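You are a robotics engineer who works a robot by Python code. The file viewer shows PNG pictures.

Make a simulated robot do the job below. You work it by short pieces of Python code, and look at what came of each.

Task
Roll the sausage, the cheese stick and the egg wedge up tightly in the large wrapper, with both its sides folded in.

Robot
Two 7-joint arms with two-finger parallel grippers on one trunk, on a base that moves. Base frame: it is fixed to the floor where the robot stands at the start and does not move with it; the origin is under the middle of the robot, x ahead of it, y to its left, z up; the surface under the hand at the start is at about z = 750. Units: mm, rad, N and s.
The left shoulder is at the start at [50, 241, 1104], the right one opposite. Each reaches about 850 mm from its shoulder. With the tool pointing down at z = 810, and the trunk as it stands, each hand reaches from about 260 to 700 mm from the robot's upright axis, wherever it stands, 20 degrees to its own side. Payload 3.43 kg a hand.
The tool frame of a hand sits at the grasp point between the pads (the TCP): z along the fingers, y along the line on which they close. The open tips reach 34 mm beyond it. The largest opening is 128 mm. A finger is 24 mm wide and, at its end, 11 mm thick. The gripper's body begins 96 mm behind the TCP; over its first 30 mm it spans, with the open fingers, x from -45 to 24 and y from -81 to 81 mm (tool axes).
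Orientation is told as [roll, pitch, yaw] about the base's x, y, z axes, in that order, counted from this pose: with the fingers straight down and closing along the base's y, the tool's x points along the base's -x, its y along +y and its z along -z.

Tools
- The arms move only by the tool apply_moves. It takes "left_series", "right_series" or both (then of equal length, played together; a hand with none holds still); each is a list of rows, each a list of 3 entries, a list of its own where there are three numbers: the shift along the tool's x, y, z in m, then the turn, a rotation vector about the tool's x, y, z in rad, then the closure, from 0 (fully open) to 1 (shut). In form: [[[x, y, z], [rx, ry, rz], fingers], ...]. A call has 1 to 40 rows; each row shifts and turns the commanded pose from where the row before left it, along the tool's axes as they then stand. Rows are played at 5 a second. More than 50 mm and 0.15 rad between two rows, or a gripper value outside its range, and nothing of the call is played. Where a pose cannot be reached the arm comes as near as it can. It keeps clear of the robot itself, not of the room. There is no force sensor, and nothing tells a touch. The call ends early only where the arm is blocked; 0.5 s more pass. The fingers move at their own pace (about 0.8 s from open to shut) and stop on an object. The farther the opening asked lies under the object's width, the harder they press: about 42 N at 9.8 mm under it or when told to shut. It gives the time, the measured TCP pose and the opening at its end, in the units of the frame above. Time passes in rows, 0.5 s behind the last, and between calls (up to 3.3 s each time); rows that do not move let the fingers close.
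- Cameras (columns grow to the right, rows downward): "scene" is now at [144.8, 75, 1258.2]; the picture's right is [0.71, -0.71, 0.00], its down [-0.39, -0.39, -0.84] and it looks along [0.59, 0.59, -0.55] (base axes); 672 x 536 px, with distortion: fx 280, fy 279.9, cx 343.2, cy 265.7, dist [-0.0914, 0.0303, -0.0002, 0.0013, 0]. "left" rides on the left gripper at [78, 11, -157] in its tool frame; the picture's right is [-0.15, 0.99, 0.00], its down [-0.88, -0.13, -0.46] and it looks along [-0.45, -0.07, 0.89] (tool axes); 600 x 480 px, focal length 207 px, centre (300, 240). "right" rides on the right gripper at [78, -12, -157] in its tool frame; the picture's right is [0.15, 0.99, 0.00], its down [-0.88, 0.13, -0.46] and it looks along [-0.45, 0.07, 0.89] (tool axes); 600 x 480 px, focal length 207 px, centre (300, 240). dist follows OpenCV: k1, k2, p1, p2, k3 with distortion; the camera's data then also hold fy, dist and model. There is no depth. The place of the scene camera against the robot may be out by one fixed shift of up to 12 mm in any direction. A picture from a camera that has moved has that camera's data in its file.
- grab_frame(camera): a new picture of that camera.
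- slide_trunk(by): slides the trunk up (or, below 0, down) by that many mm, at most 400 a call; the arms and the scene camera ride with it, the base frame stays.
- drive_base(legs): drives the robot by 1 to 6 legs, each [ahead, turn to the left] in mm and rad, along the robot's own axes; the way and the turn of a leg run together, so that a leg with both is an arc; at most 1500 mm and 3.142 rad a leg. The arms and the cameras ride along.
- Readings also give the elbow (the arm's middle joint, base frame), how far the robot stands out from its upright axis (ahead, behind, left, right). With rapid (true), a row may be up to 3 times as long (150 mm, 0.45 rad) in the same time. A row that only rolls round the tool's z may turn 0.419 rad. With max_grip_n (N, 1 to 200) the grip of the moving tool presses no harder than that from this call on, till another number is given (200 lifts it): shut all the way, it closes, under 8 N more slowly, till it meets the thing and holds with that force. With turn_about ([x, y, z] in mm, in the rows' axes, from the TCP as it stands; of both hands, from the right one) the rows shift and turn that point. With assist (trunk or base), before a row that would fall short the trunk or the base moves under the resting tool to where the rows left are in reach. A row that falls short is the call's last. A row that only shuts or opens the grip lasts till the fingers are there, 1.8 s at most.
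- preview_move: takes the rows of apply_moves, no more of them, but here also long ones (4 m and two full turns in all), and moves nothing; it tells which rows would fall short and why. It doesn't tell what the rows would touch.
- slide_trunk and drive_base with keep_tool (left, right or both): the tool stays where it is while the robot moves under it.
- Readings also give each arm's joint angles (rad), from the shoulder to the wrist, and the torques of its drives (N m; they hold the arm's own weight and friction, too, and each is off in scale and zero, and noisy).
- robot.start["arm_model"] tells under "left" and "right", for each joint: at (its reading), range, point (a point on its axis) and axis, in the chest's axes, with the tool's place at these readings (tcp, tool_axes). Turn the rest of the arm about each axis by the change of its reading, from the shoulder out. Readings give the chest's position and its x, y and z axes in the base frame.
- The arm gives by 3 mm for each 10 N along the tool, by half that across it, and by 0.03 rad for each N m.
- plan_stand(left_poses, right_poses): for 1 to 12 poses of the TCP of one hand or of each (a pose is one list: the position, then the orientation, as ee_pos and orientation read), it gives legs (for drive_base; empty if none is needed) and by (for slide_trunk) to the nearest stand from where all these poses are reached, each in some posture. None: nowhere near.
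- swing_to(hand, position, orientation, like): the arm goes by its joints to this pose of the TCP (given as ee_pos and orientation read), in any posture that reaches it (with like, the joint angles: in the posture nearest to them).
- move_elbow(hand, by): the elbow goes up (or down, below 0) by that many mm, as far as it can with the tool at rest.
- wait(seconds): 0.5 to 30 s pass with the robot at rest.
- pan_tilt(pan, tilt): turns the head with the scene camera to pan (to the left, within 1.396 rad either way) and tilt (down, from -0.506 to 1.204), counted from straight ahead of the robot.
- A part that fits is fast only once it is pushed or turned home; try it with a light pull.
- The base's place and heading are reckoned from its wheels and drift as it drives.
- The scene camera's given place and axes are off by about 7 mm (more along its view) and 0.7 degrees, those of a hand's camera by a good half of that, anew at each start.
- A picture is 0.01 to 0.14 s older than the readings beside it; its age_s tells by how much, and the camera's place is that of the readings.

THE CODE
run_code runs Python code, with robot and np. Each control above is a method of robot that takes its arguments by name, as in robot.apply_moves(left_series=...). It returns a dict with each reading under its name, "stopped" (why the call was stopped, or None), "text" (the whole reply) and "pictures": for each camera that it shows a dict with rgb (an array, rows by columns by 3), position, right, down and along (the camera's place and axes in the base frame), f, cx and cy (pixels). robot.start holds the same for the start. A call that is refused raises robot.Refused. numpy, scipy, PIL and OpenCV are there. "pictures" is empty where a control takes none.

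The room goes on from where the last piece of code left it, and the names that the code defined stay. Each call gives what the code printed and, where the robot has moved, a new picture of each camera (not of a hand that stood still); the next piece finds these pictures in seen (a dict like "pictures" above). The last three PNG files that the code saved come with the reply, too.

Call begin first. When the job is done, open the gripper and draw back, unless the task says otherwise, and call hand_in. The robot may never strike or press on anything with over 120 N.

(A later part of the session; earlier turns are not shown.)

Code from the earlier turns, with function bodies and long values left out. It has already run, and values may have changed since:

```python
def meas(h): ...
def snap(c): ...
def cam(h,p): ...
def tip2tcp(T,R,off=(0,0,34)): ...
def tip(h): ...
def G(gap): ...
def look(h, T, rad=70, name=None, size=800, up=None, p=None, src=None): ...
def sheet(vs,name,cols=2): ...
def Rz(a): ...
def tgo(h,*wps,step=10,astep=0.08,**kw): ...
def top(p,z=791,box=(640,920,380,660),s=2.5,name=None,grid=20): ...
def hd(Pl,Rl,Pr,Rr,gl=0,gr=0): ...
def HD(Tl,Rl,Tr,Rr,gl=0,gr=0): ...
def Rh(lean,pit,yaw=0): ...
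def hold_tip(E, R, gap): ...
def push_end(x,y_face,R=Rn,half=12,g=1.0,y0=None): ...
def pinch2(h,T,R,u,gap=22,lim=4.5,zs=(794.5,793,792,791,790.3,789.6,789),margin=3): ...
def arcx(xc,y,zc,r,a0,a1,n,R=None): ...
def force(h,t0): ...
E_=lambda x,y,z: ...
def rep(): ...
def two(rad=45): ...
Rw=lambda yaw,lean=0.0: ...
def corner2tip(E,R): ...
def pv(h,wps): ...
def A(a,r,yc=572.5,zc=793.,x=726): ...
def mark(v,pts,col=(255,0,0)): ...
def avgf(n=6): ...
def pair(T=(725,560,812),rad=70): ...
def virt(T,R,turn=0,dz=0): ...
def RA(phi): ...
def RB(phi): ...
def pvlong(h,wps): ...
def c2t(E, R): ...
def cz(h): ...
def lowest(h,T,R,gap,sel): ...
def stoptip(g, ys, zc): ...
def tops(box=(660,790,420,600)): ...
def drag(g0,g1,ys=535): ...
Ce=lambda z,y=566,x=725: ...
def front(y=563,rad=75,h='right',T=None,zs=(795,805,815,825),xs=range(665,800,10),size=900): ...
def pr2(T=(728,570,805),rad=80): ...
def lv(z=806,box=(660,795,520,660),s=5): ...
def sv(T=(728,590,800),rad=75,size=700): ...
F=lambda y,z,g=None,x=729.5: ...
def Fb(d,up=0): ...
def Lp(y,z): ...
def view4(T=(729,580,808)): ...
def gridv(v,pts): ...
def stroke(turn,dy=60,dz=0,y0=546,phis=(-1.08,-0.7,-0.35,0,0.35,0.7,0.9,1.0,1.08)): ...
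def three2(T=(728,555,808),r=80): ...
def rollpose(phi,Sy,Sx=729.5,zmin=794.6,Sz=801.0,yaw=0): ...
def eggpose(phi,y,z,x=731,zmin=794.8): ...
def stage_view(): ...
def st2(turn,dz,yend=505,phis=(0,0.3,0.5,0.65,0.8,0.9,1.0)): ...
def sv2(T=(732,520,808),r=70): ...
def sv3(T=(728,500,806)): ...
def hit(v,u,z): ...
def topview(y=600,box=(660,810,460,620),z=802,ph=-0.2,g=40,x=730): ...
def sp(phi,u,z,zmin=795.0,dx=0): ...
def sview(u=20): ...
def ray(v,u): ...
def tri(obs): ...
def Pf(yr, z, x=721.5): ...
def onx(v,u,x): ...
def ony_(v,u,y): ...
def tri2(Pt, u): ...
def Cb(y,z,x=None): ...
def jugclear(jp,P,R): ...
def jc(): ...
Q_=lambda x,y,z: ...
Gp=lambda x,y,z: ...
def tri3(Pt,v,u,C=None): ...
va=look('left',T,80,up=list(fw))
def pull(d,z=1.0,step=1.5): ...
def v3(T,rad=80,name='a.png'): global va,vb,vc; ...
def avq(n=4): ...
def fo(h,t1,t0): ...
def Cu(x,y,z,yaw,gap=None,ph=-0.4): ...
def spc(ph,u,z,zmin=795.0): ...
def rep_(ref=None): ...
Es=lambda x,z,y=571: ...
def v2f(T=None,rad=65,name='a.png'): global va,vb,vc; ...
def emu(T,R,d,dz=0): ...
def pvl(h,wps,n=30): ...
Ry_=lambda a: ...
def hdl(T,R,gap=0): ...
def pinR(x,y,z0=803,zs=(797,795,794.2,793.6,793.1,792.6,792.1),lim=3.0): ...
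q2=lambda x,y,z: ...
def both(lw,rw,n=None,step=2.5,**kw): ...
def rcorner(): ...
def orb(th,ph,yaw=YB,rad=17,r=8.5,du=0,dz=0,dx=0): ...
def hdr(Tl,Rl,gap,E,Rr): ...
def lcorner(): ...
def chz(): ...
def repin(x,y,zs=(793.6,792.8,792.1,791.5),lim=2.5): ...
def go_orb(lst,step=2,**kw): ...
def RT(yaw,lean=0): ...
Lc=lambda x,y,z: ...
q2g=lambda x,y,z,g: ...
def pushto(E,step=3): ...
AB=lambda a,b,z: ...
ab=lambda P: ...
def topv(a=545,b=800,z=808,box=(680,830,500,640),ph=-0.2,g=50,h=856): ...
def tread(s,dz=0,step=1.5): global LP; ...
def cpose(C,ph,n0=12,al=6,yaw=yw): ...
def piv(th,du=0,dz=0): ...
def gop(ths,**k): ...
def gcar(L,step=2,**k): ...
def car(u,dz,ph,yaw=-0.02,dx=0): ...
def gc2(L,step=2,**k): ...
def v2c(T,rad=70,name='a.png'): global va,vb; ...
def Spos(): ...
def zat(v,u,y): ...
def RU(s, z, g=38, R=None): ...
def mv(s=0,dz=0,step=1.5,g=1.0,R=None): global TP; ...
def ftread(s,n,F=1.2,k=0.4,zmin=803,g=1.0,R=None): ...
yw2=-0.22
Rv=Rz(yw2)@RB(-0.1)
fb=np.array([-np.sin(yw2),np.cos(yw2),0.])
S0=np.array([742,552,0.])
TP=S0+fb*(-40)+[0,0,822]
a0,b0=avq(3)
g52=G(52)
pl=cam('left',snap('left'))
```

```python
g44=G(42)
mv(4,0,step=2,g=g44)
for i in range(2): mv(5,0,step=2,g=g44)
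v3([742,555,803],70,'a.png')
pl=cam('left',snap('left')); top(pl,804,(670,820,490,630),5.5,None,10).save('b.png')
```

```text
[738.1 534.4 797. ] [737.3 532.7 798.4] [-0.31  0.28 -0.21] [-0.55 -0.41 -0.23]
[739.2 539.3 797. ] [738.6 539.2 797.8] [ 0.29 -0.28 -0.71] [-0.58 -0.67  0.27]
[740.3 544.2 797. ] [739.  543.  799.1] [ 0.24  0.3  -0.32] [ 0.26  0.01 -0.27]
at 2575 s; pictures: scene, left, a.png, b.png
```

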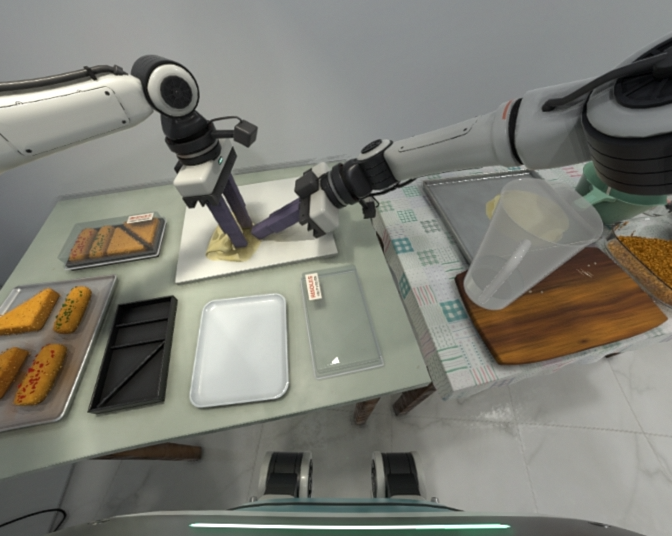

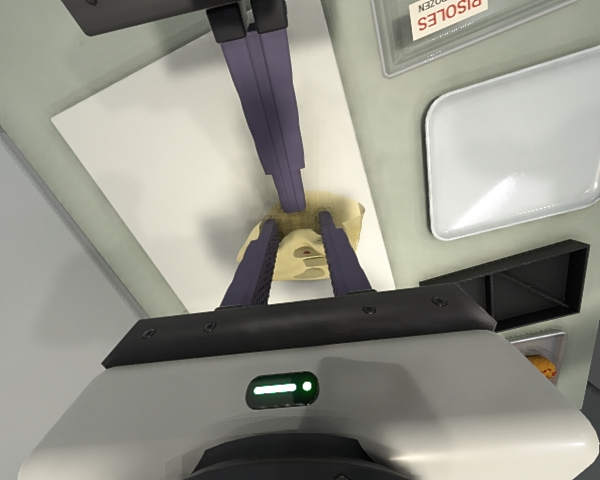

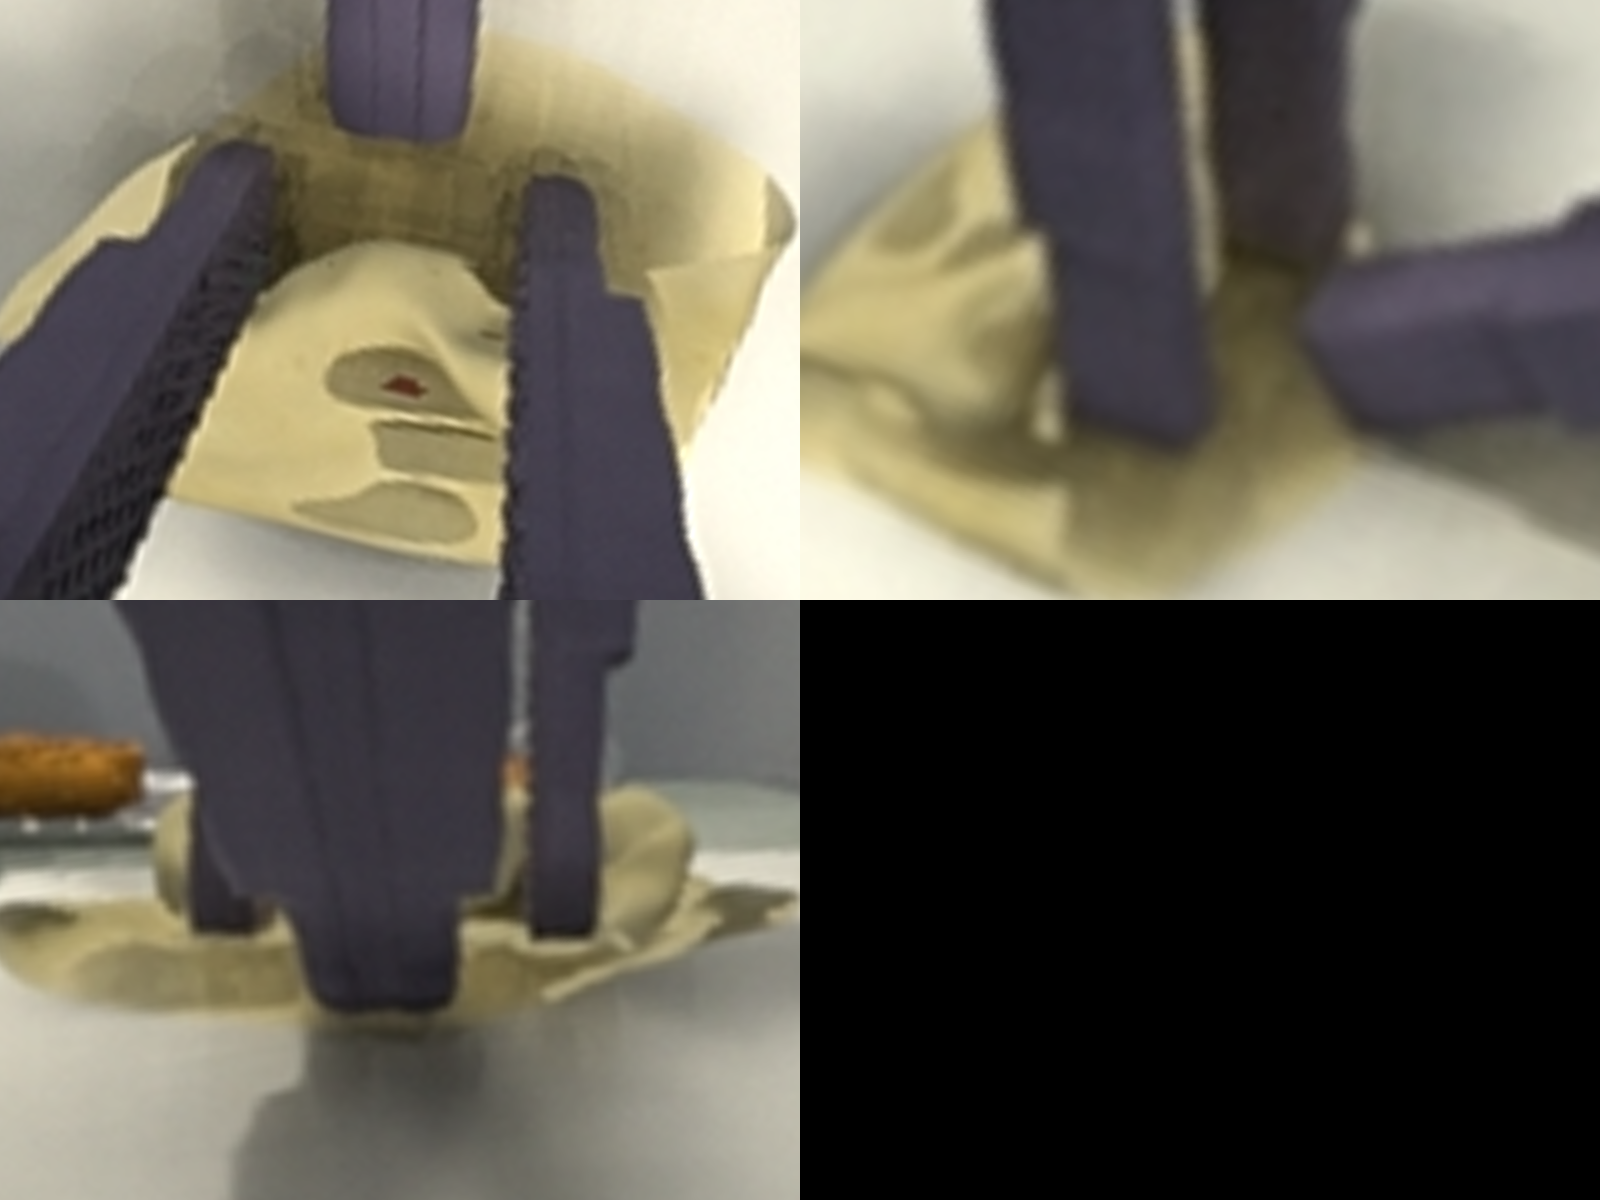

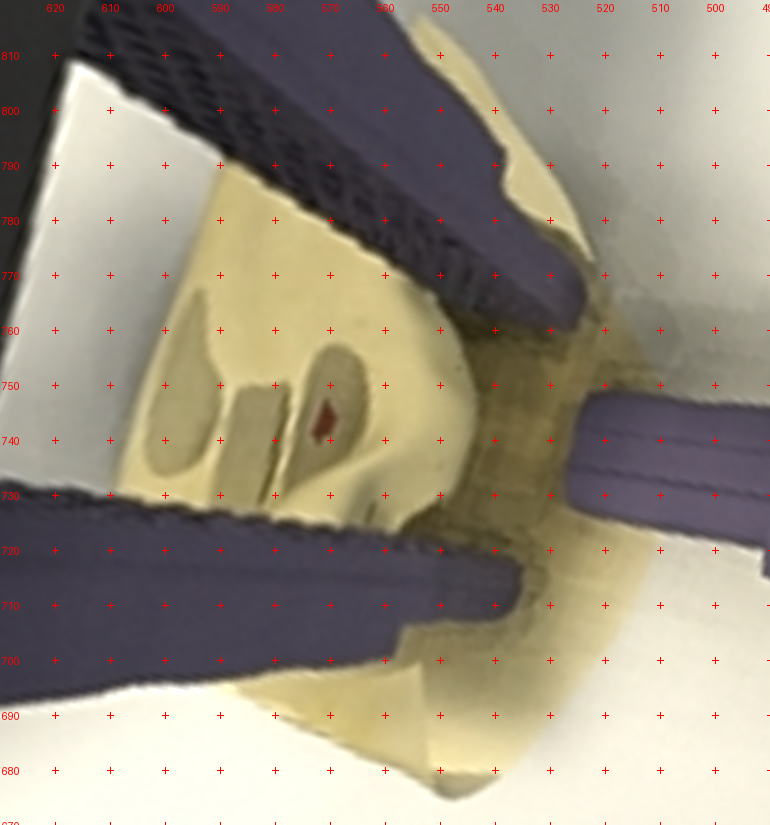

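```python
for i in range(3): mv(3.5,0,step=2,g=g44)
v3([745,565,803],70,'a.png')
pl=cam('left',snap('left')); top(pl,804,(670,820,490,630),5.5,None,10).save('b.png')
```

```text
[741.  547.6 797. ] [740.6 547.4 799.4] [ 0.09 -0.28 -0.35] [-0.98 -0.99  0.31]
[741.8 551.  797. ] [740.4 550.6 798.2] [ 0.12 -0.03 -0.11] [ 0.03 -0.16 -0.43]
[742.5 554.4 797. ] [741.9 554.  798.7] [ 0.16 -0.03 -0.65] [-0.76 -0.3   0.18]
at 2579 s; pictures: scene, left, a.png, b.png
```

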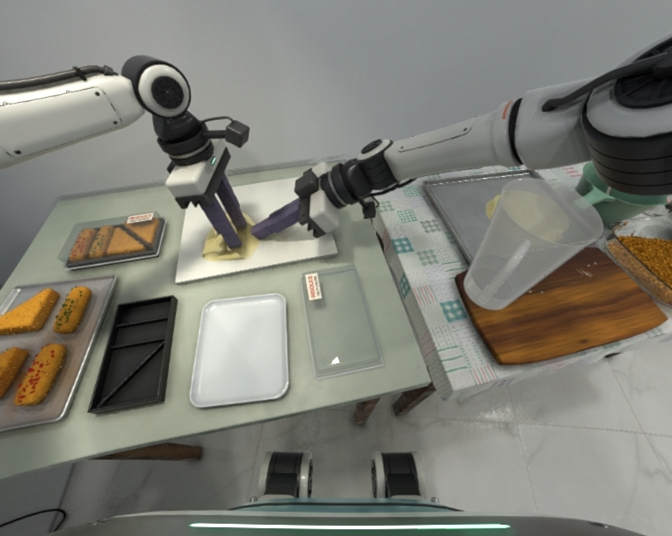

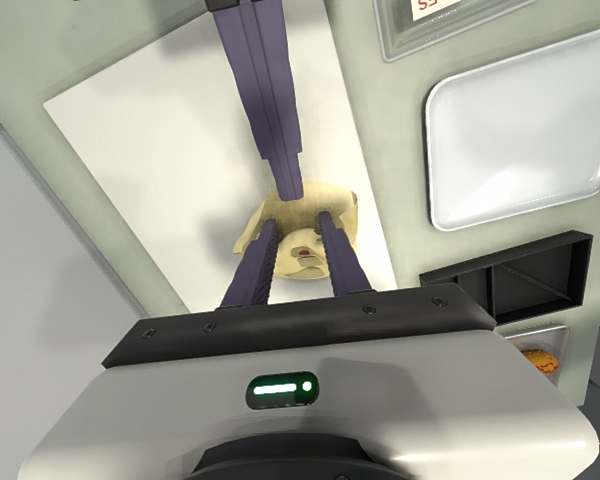

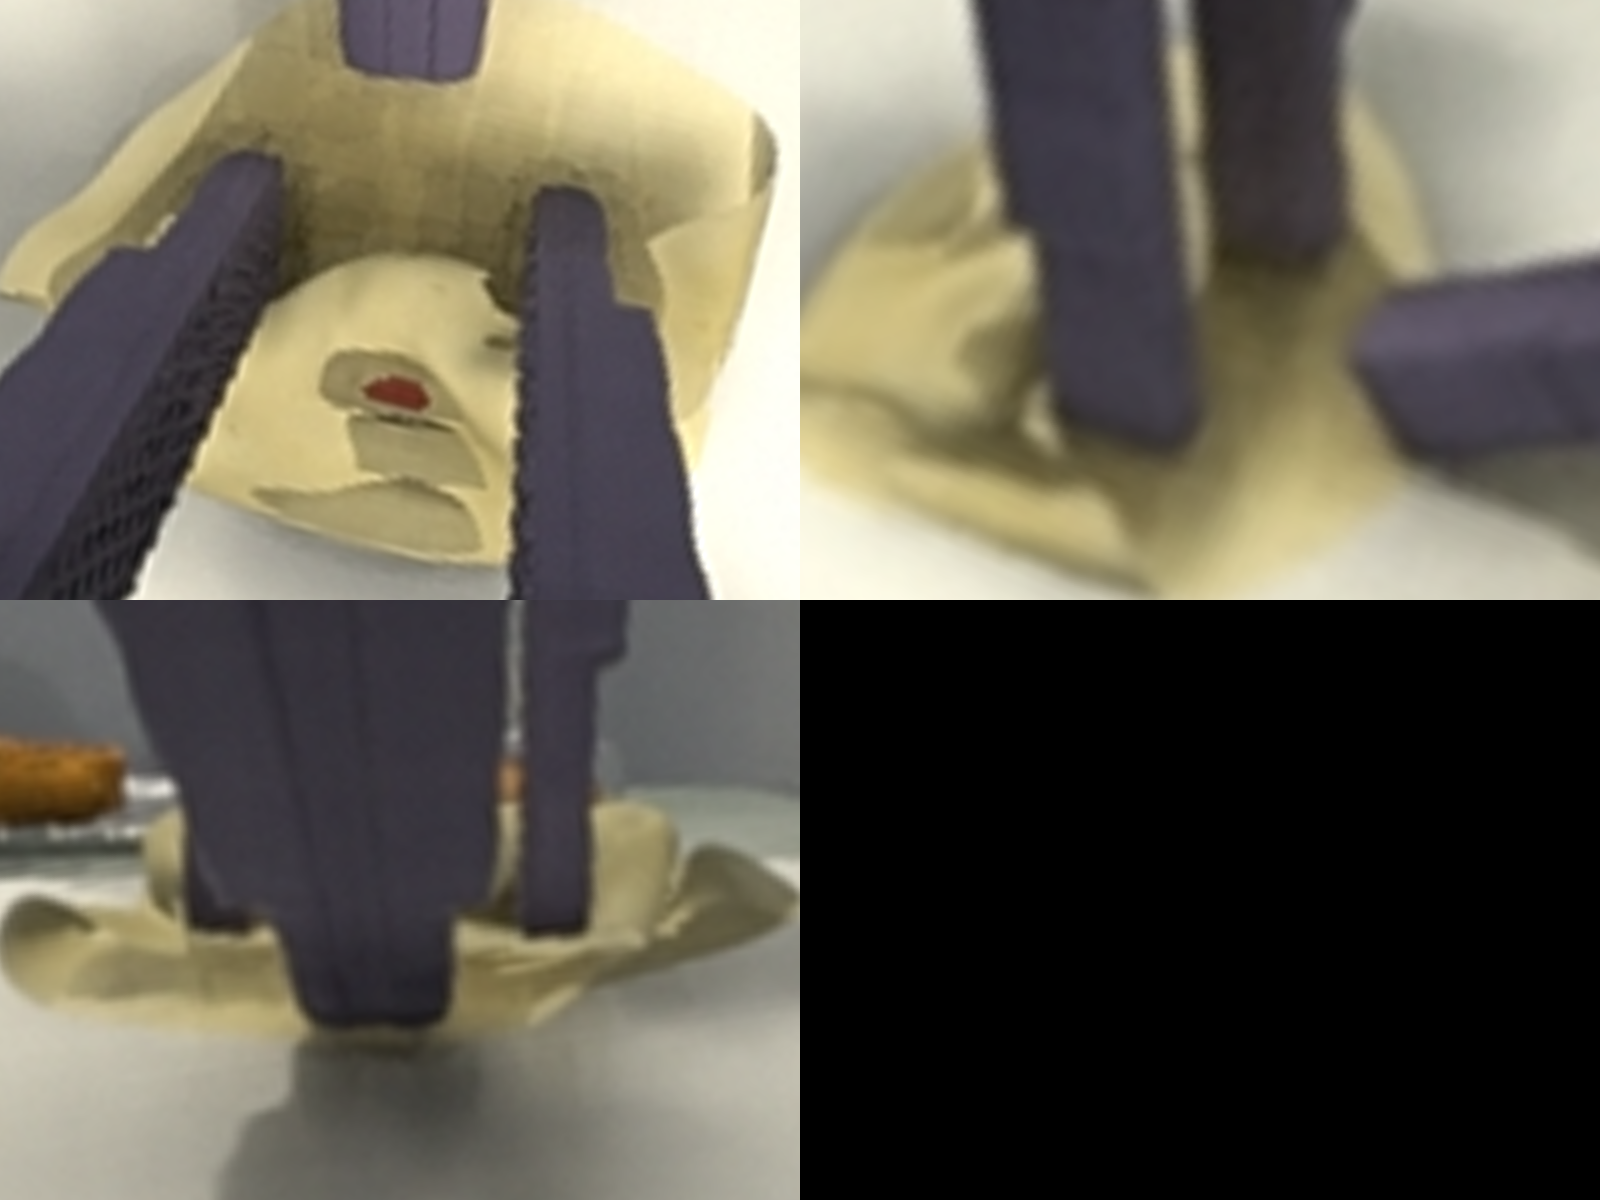

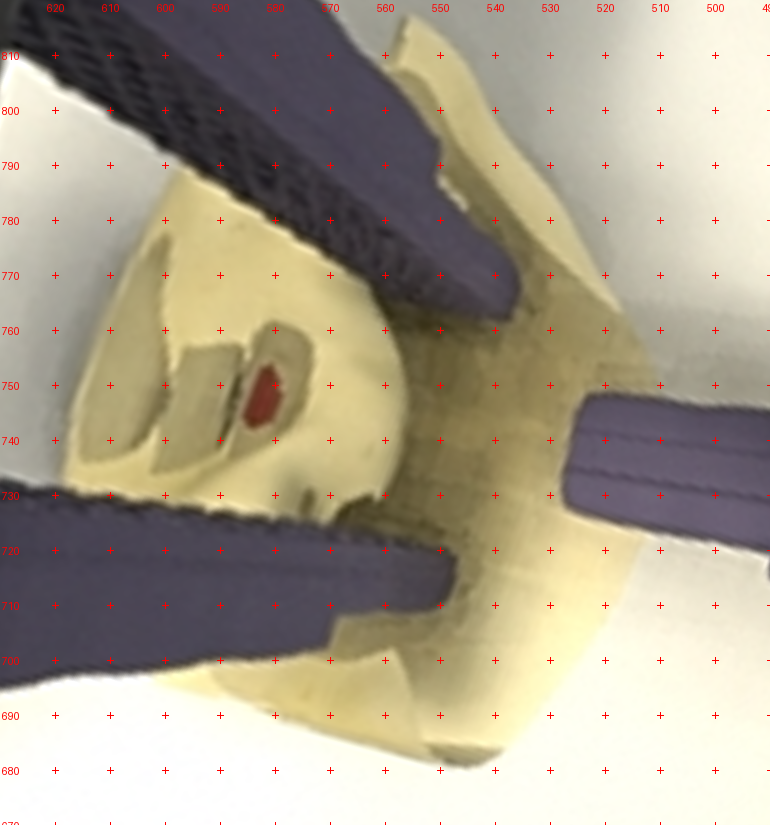

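```python
for i in range(3):
    f=mv(2.5,0,step=1.5,g=g44)
    if f[1]>1.5: break
a1,b1=avq(4); print(fo('left',a1,a0),fo('right',b1,b0),rcorner())
v3([745,570,803],75,'a.png')
pl=cam('left',snap('left')); top(pl,804,(670,820,495,635),5.5,None,10).save('b.png')
```

```text
[743.1 556.9 797. ] [742.8 554.9 798.9] [ 0.09 -0.03 -0.59] [-1.03 -1.61  0.64]
[743.6 559.3 797. ] [742.4 558.6 799.6] [ 0.09  0.46 -0.32] [-0.31 -1.16 -0.11]
[744.2 561.8 797. ] [742.7 561.3 799.2] [ 0.    0.63 -0.31] [-1.01 -1.57  0.54]
[-0.07  0.37 -0.39] [-0.75 -0.99  0.19] [732.4 513.9 794.1]
at 2585 s; pictures: scene, left, a.png, b.png
```

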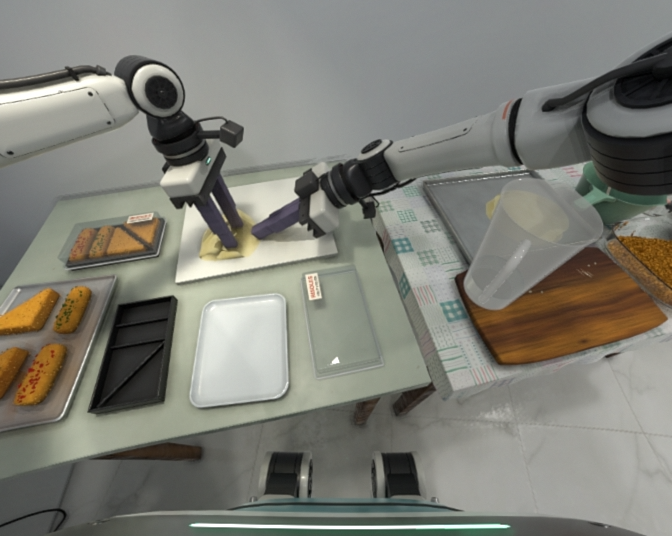

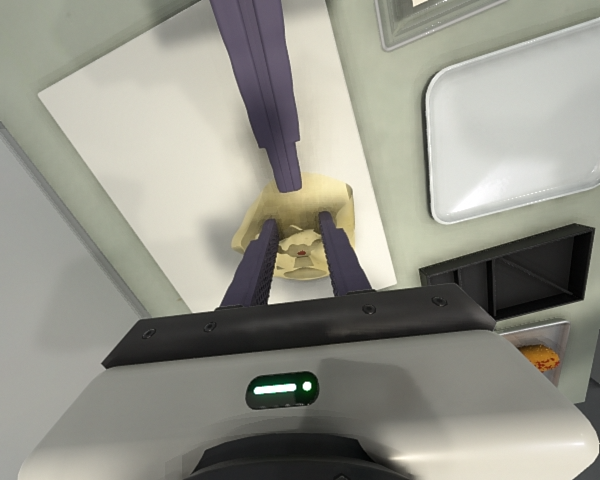

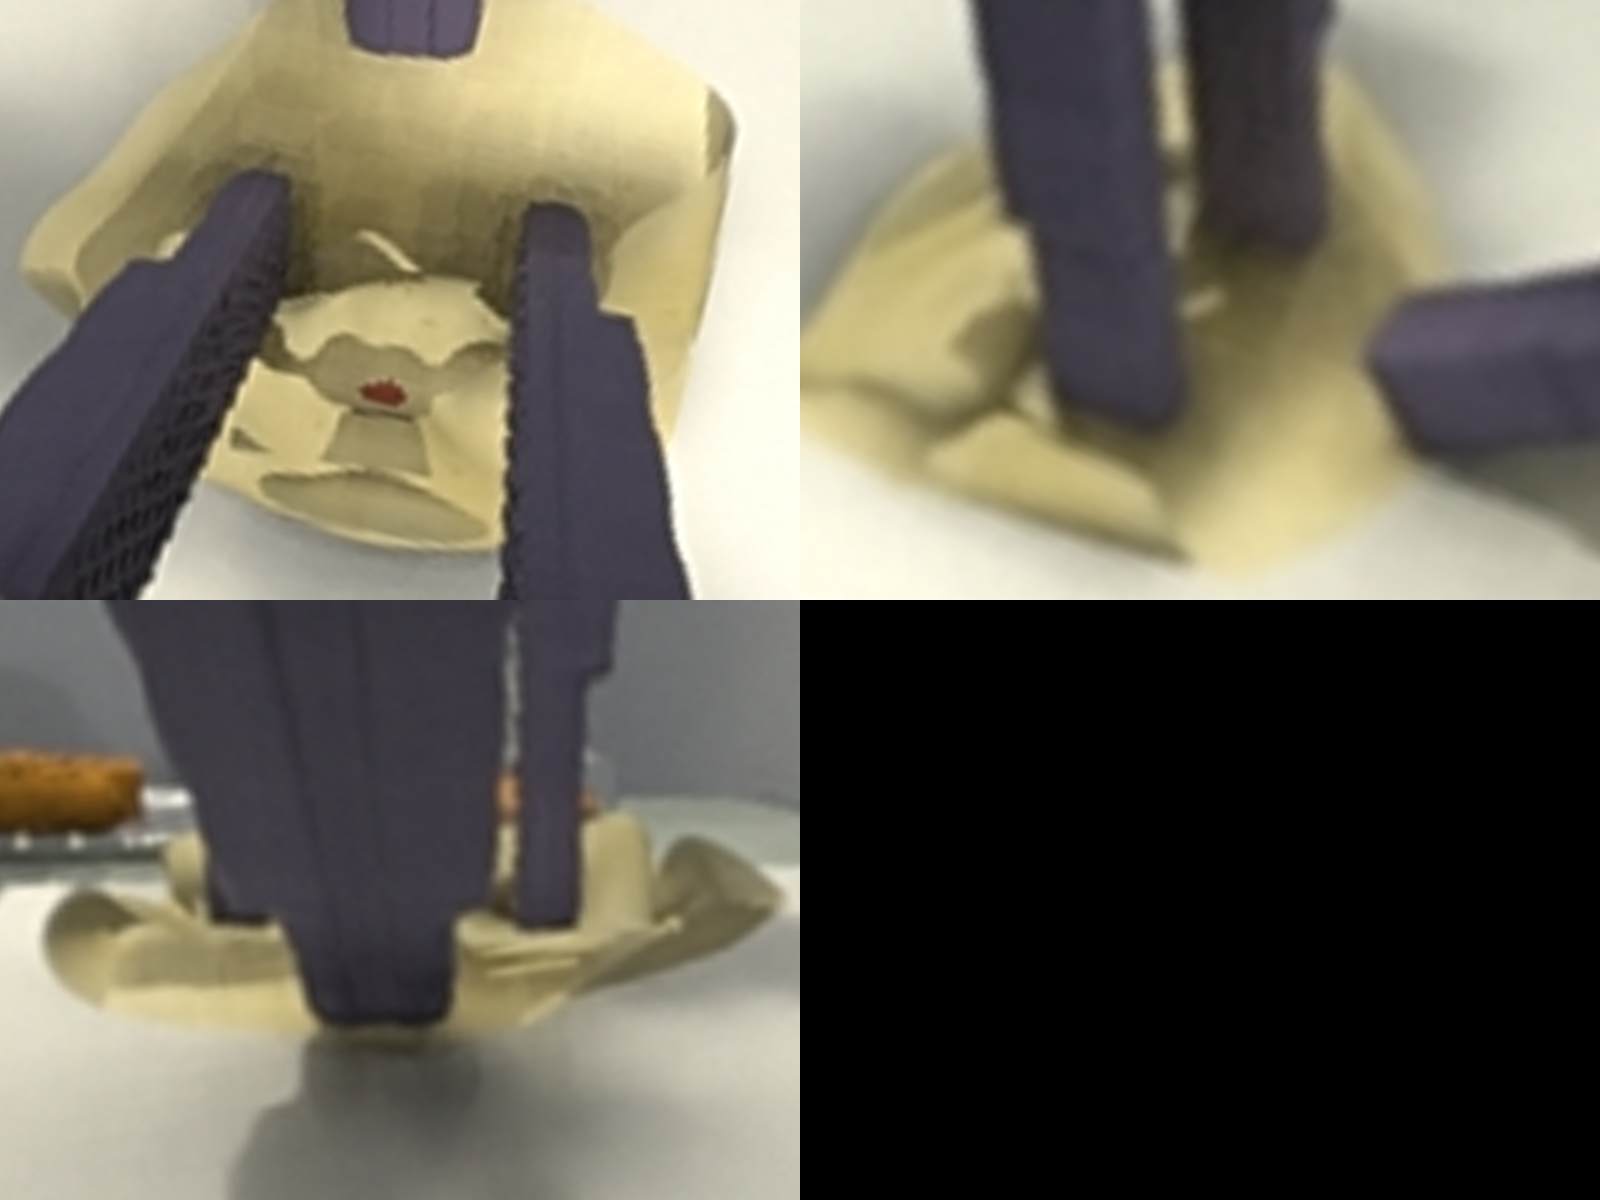

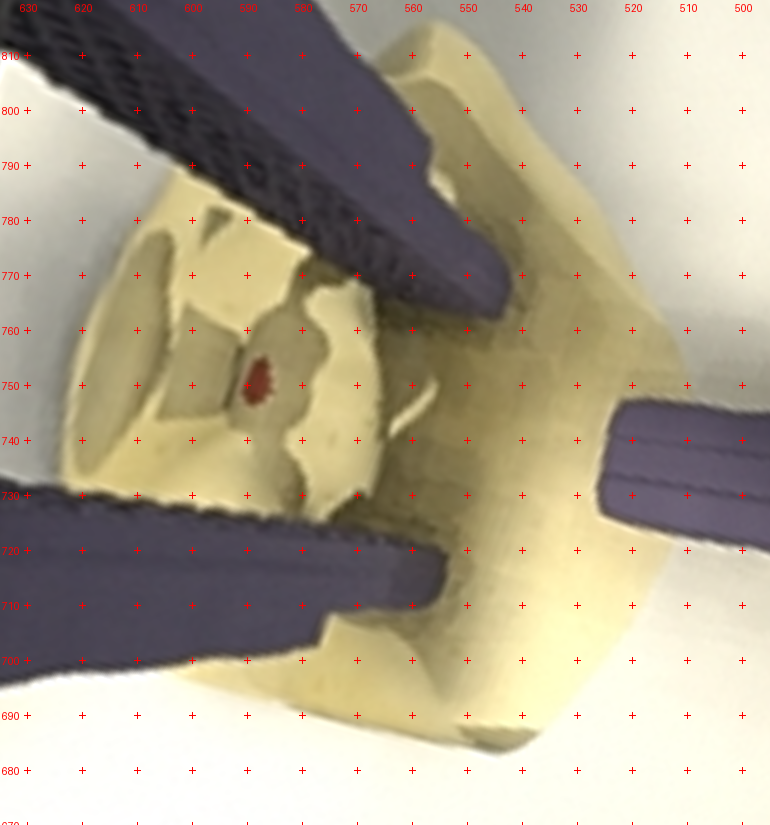

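```python
mv(-8,0,step=1.5,g=g44)
mv(-5,3,step=2,g=g44)
mv(0,30,step=5,g=g44)
pl=topv(545,845,z=803,box=(670,820,495,635))
v3([745,570,803],75,'a.png')
```

```text
[742.4 554.  797. ] [742.  553.5 800.4] [-0.28  0.18 -0.35] [-0.16 -0.3  -0.28]
[741.3 549.1 800. ] [740.7 548.5 803.7] [-0.31  0.16 -0.36] [-1.61 -1.77  0.93]
[741.3 549.1 830. ] [740.6 549.7 832.2] [ 0.4  -0.9  -1.01] [-0.01 -0.07  0.15]
[ 748.  608. 1065.]
at 2594 s; pictures: scene, left, b.png, a.png
```

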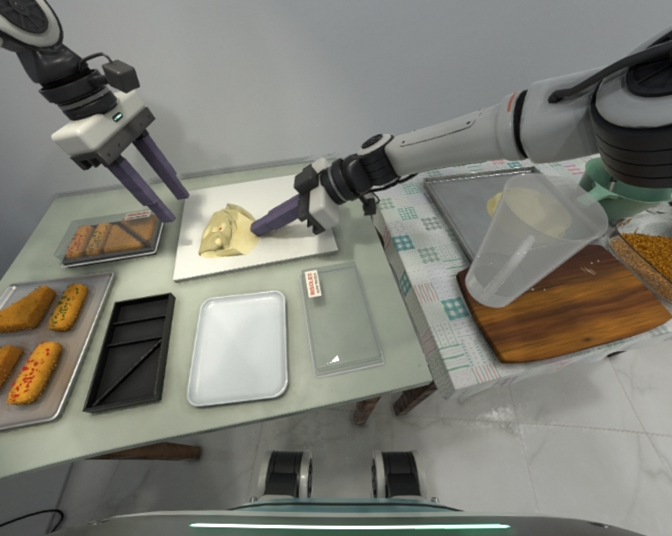

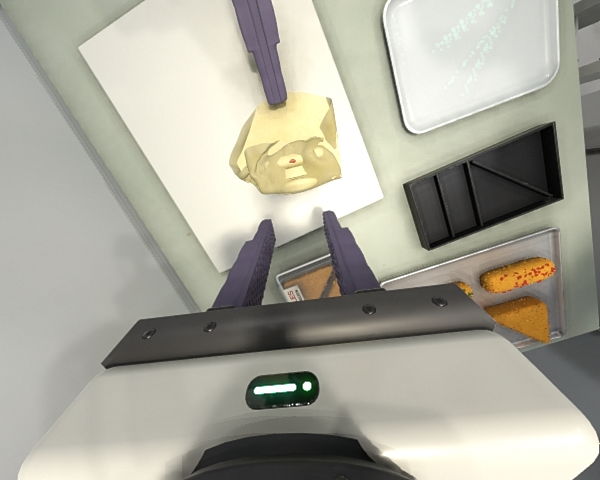

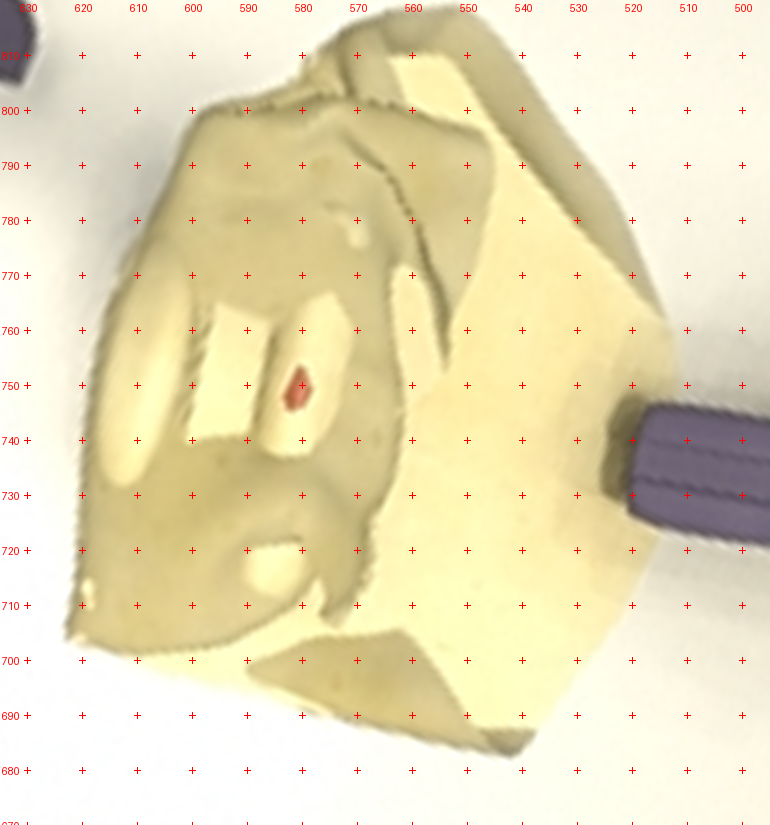

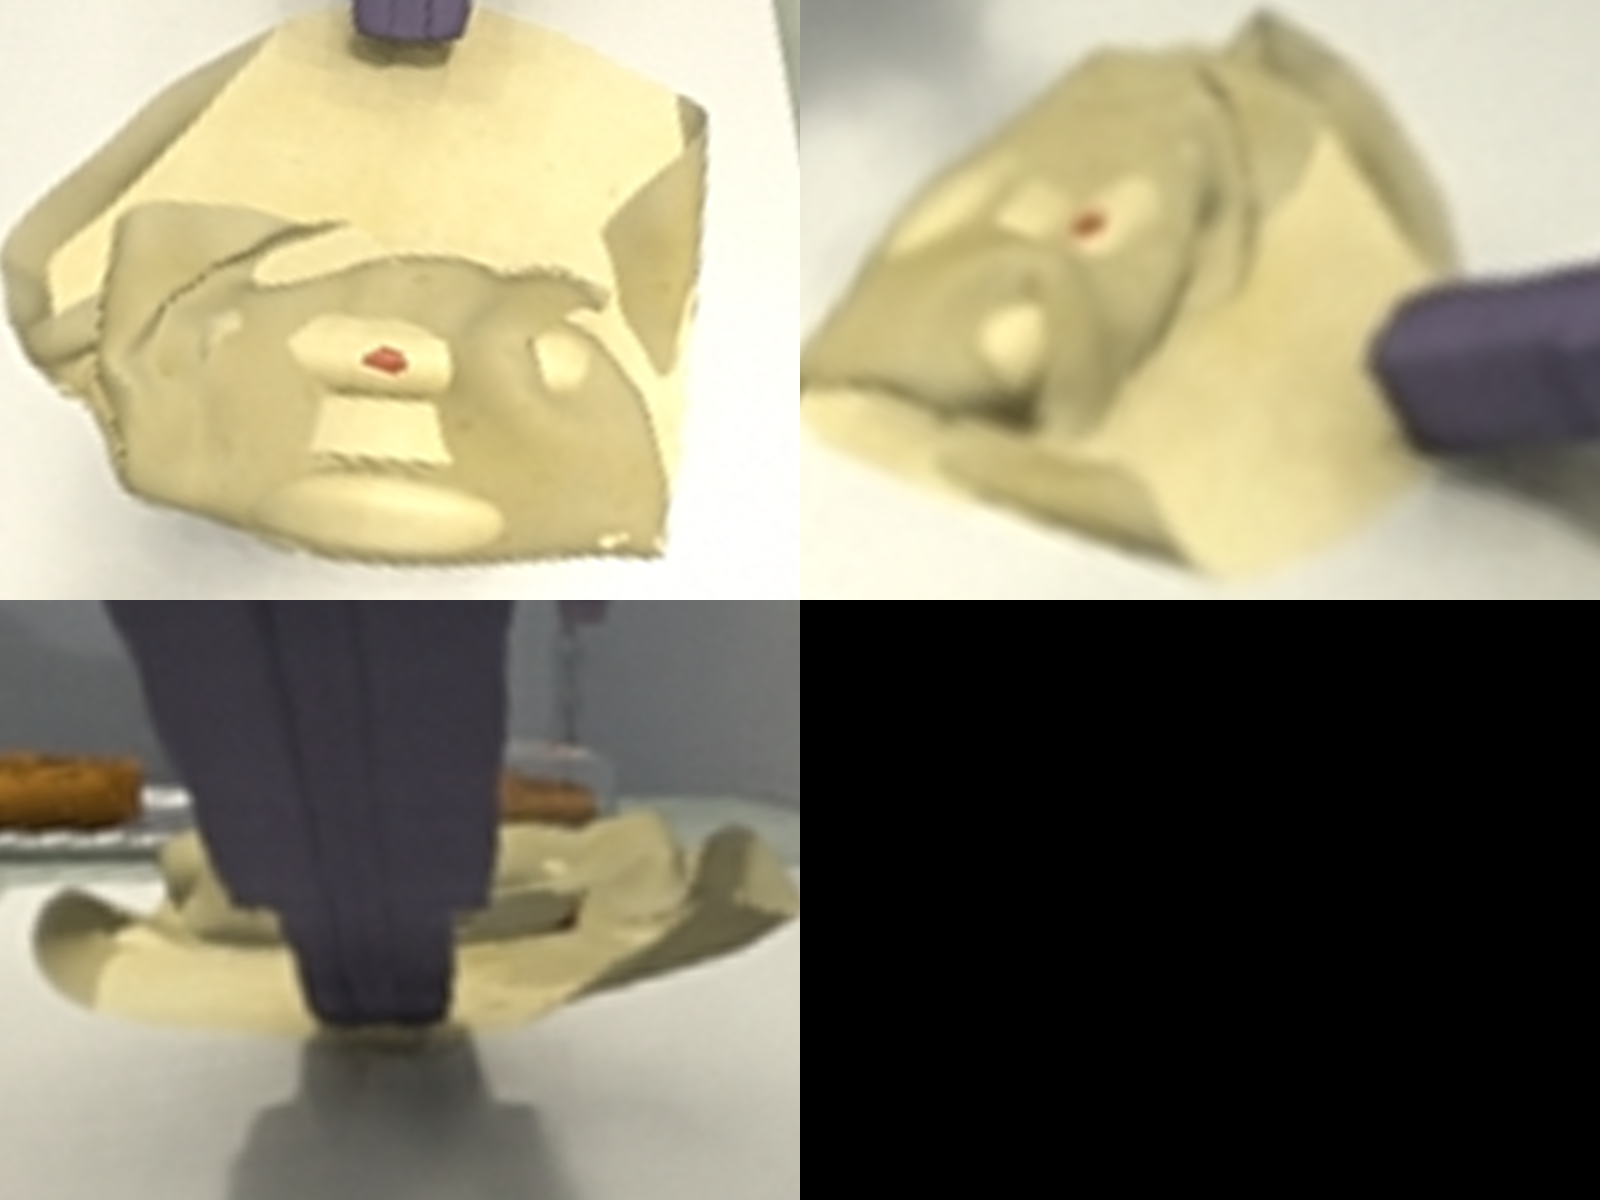

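```python
v1=look('right',[760,565,800],45,size=1000)
v2=look('scene',[745,570,800],60,size=1000)
sheet([v1,v2],'a.png')
print(np.round(v1['position']))
```

```text
[705. 318. 847.]
at 2594 s; pictures: a.png
```

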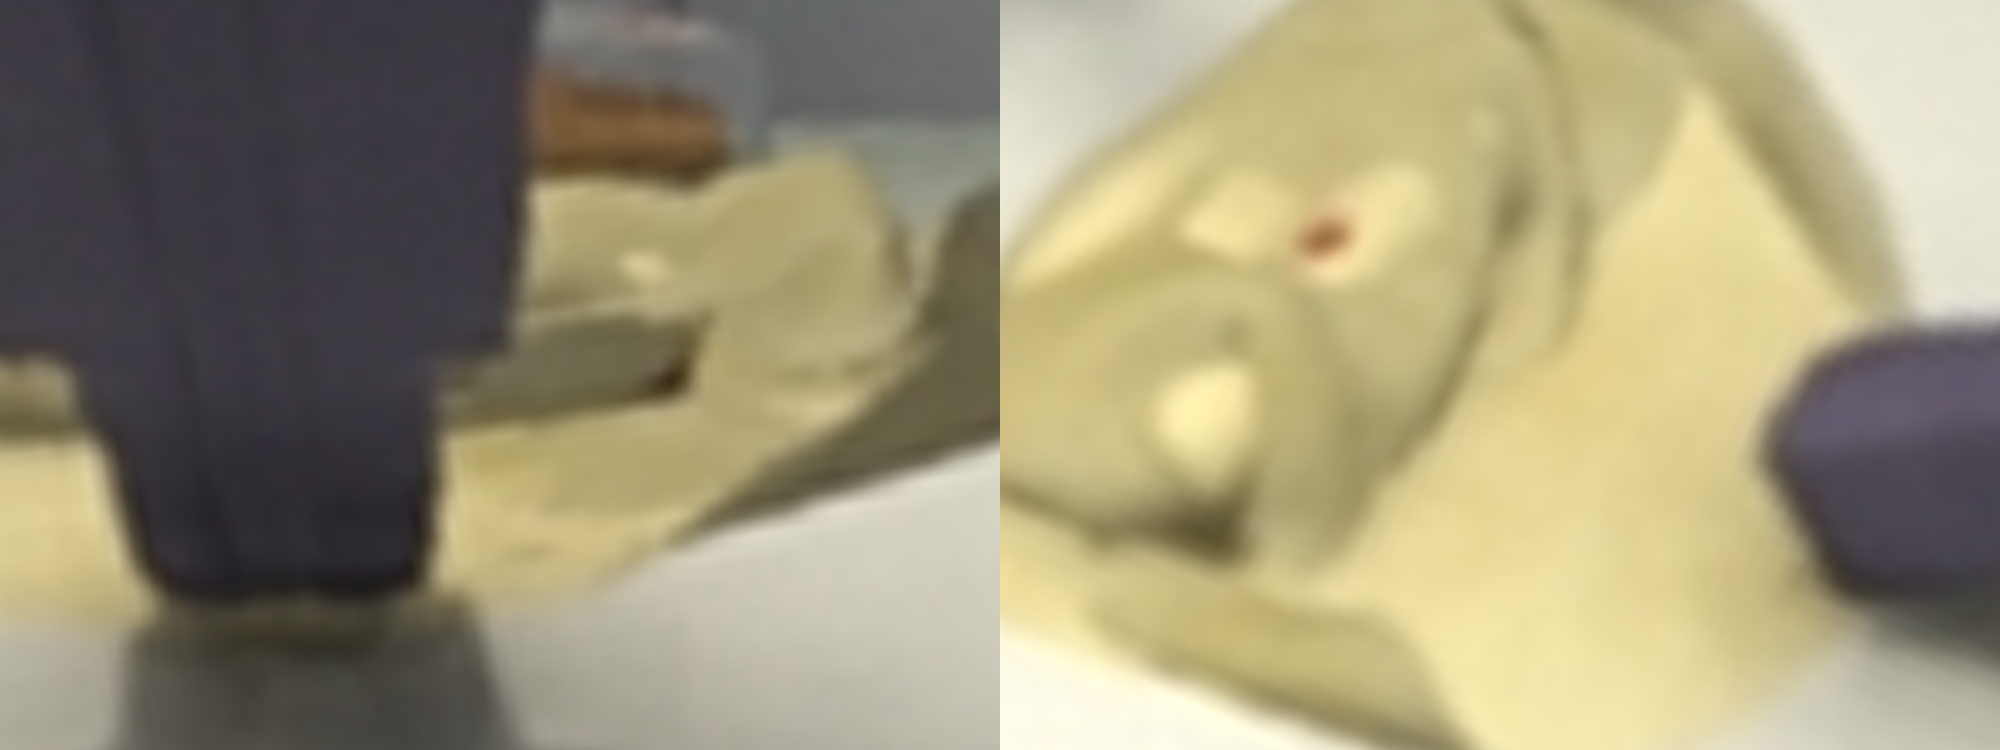

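```python
yw2=-0.22
Rv=Rz(yw2)@RB(0.08)
fb=np.array([-np.sin(yw2),np.cos(yw2),0.])
g30=G(26)
TP=np.array([747,579,0.])+fb*8+[0,0,822]
tgo('left',(TP+[0,0,15],Rv,g30),(TP,Rv,g30),step=8)
a0,b0=avq(3)
for i in range(10):
    f=mv(0,-4 if i<2 else -1.2,g=g30)
    if f[2]<-1.5: break
v3([747,575,803],75,'a.png')
```

```text
[748.7 586.8 818. ] [747.1 587.6 820.8] [-0.14 -0.16  0.44] [-0.58 -0.36  0.48]
[748.7 586.8 814. ] [747.1 587.1 815.4] [-0.22  0.35  0.49] [-0.24 -0.44  0.85]
[748.7 586.8 812.8] [746.8 586.5 815.4] [-0.17  0.01 -0.01] [-0.34 -0.16  0.78]
[748.7 586.8 811.6] [746.5 586.4 813.8] [-0.14  0.11  0.05] [-0.62 -0.12  0.63]
[748.7 586.8 810.4] [748.2 587.  812.8] [-0.29 -0.05  0.02] [-0.6  -0.76  0.69]
[748.7 586.8 809.2] [746.8 586.9 812.8] [-0.12  0.4  -0.13] [0.33 0.82 0.11]
[748.7 586.8 808. ] [746.2 586.4 810.9] [-0.1   0.09 -1.44] [-0.32 -0.24  0.84]
[748.7 586.8 806.8] [746.  586.  810.4] [-0.17  0.42 -2.59] [-0.11  0.45  0.53]
at 2607 s; pictures: scene, left, a.png
```

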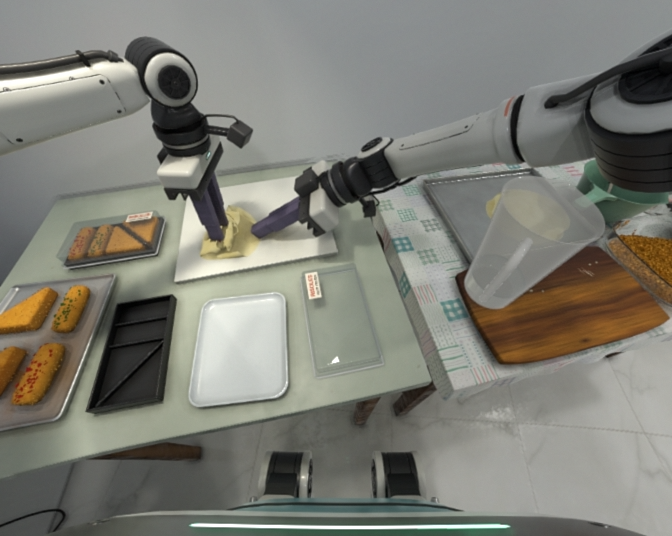

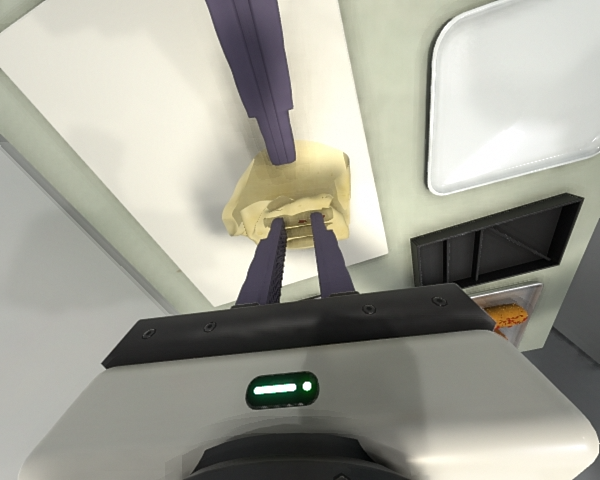

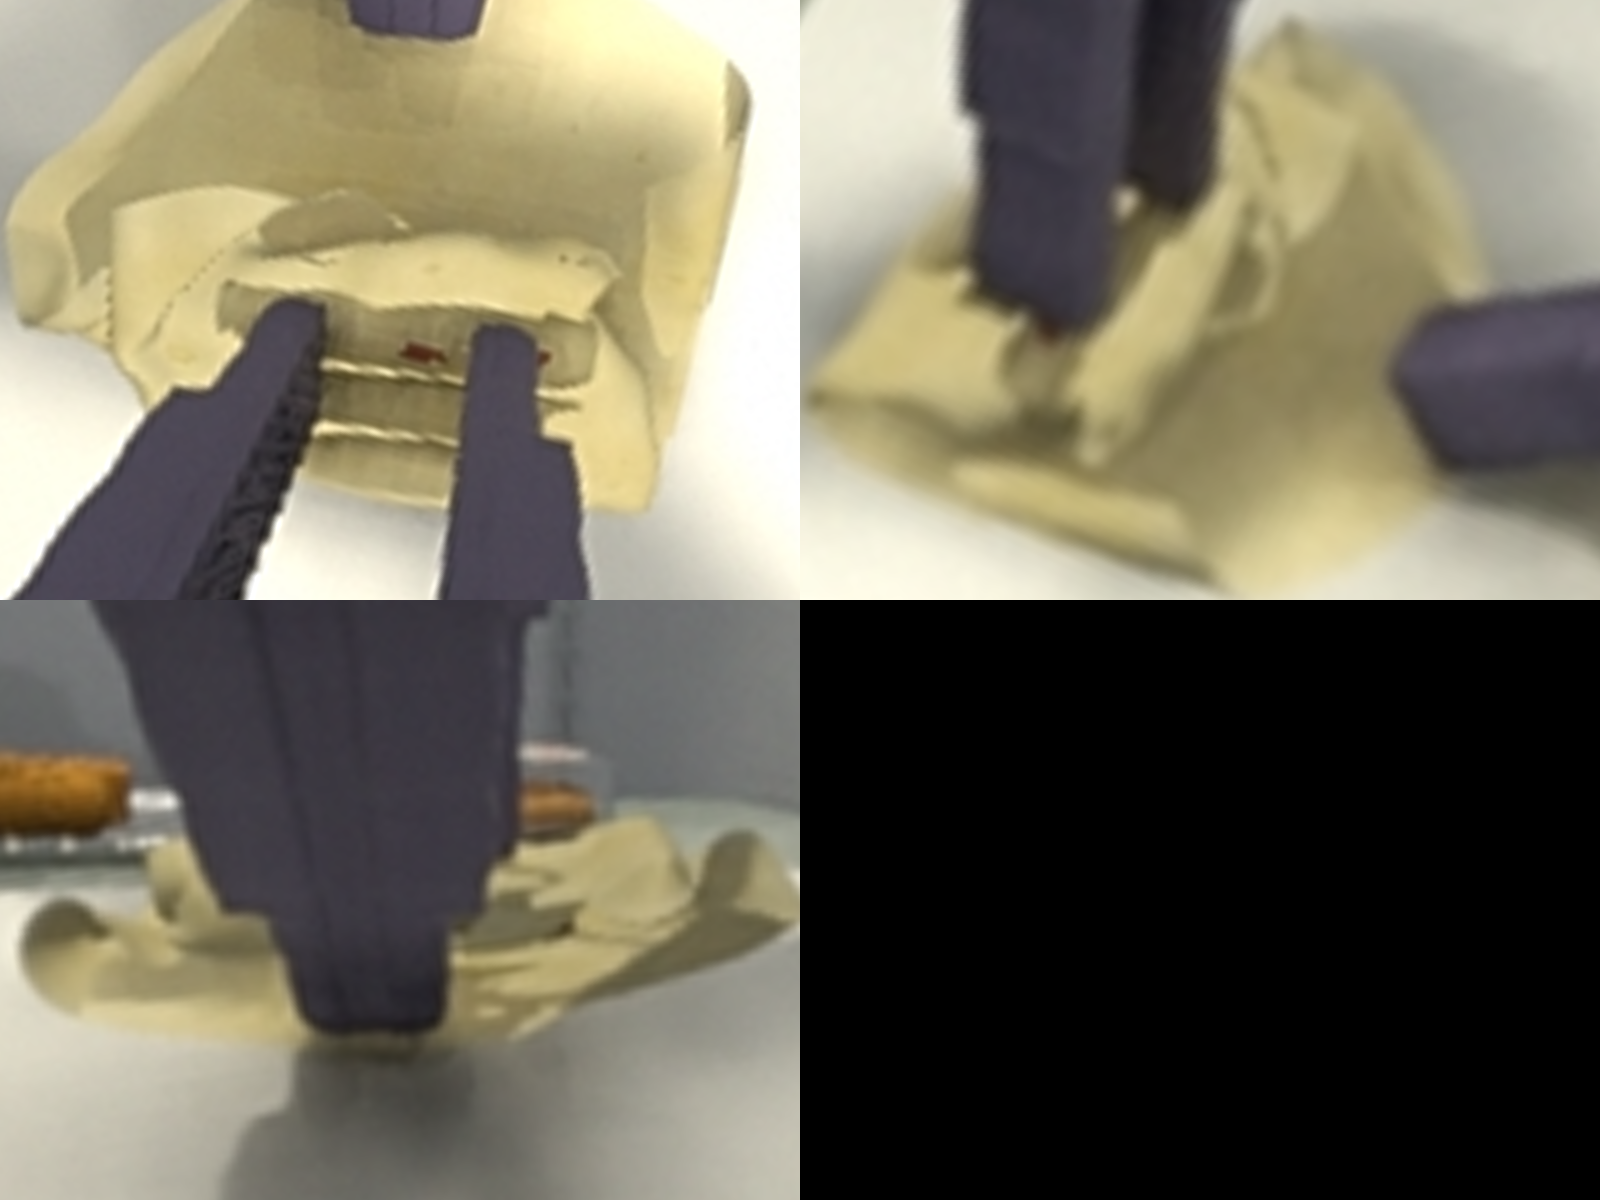

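```python
ftread(-3,6,F=3.0,k=0.25,zmin=804,g=g30)
v3([745,568,803],75,'a.png')
pl=cam('left',snap('left')); top(pl,804,(670,820,495,635),5.5,None,10).save('b.png')
```

```text
[748.1 583.9 806.8] [747.2 584.6 810.3] [-0.3   0.04 -1.37] [-0.81 -0.66  0.74]
[747.4 581.  806.4] [745.9 580.6 810.1] [-0.55 -0.52 -2.81] [-0.03  0.53  0.52]
[746.8 578.  806.3] [745.6 578.  809.8] [ 0.43 -0.73 -3.  ] [-0.57 -0.19  1.01]
[746.1 575.1 806.3] [744.1 575.3 809.6] [-0.37  0.21 -1.52] [0.26 0.36 1.08]
[745.5 572.2 806. ] [744.5 573.8 809.2] [-0.77 -0.17 -2.82] [-0.29  0.19  0.17]
[744.8 569.2 805.9] [742.1 569.5 809.5] [-0.5   0.41 -1.1 ] [ 0.08  0.   -0.17]
at 2615 s; pictures: scene, left, a.png, b.png
```

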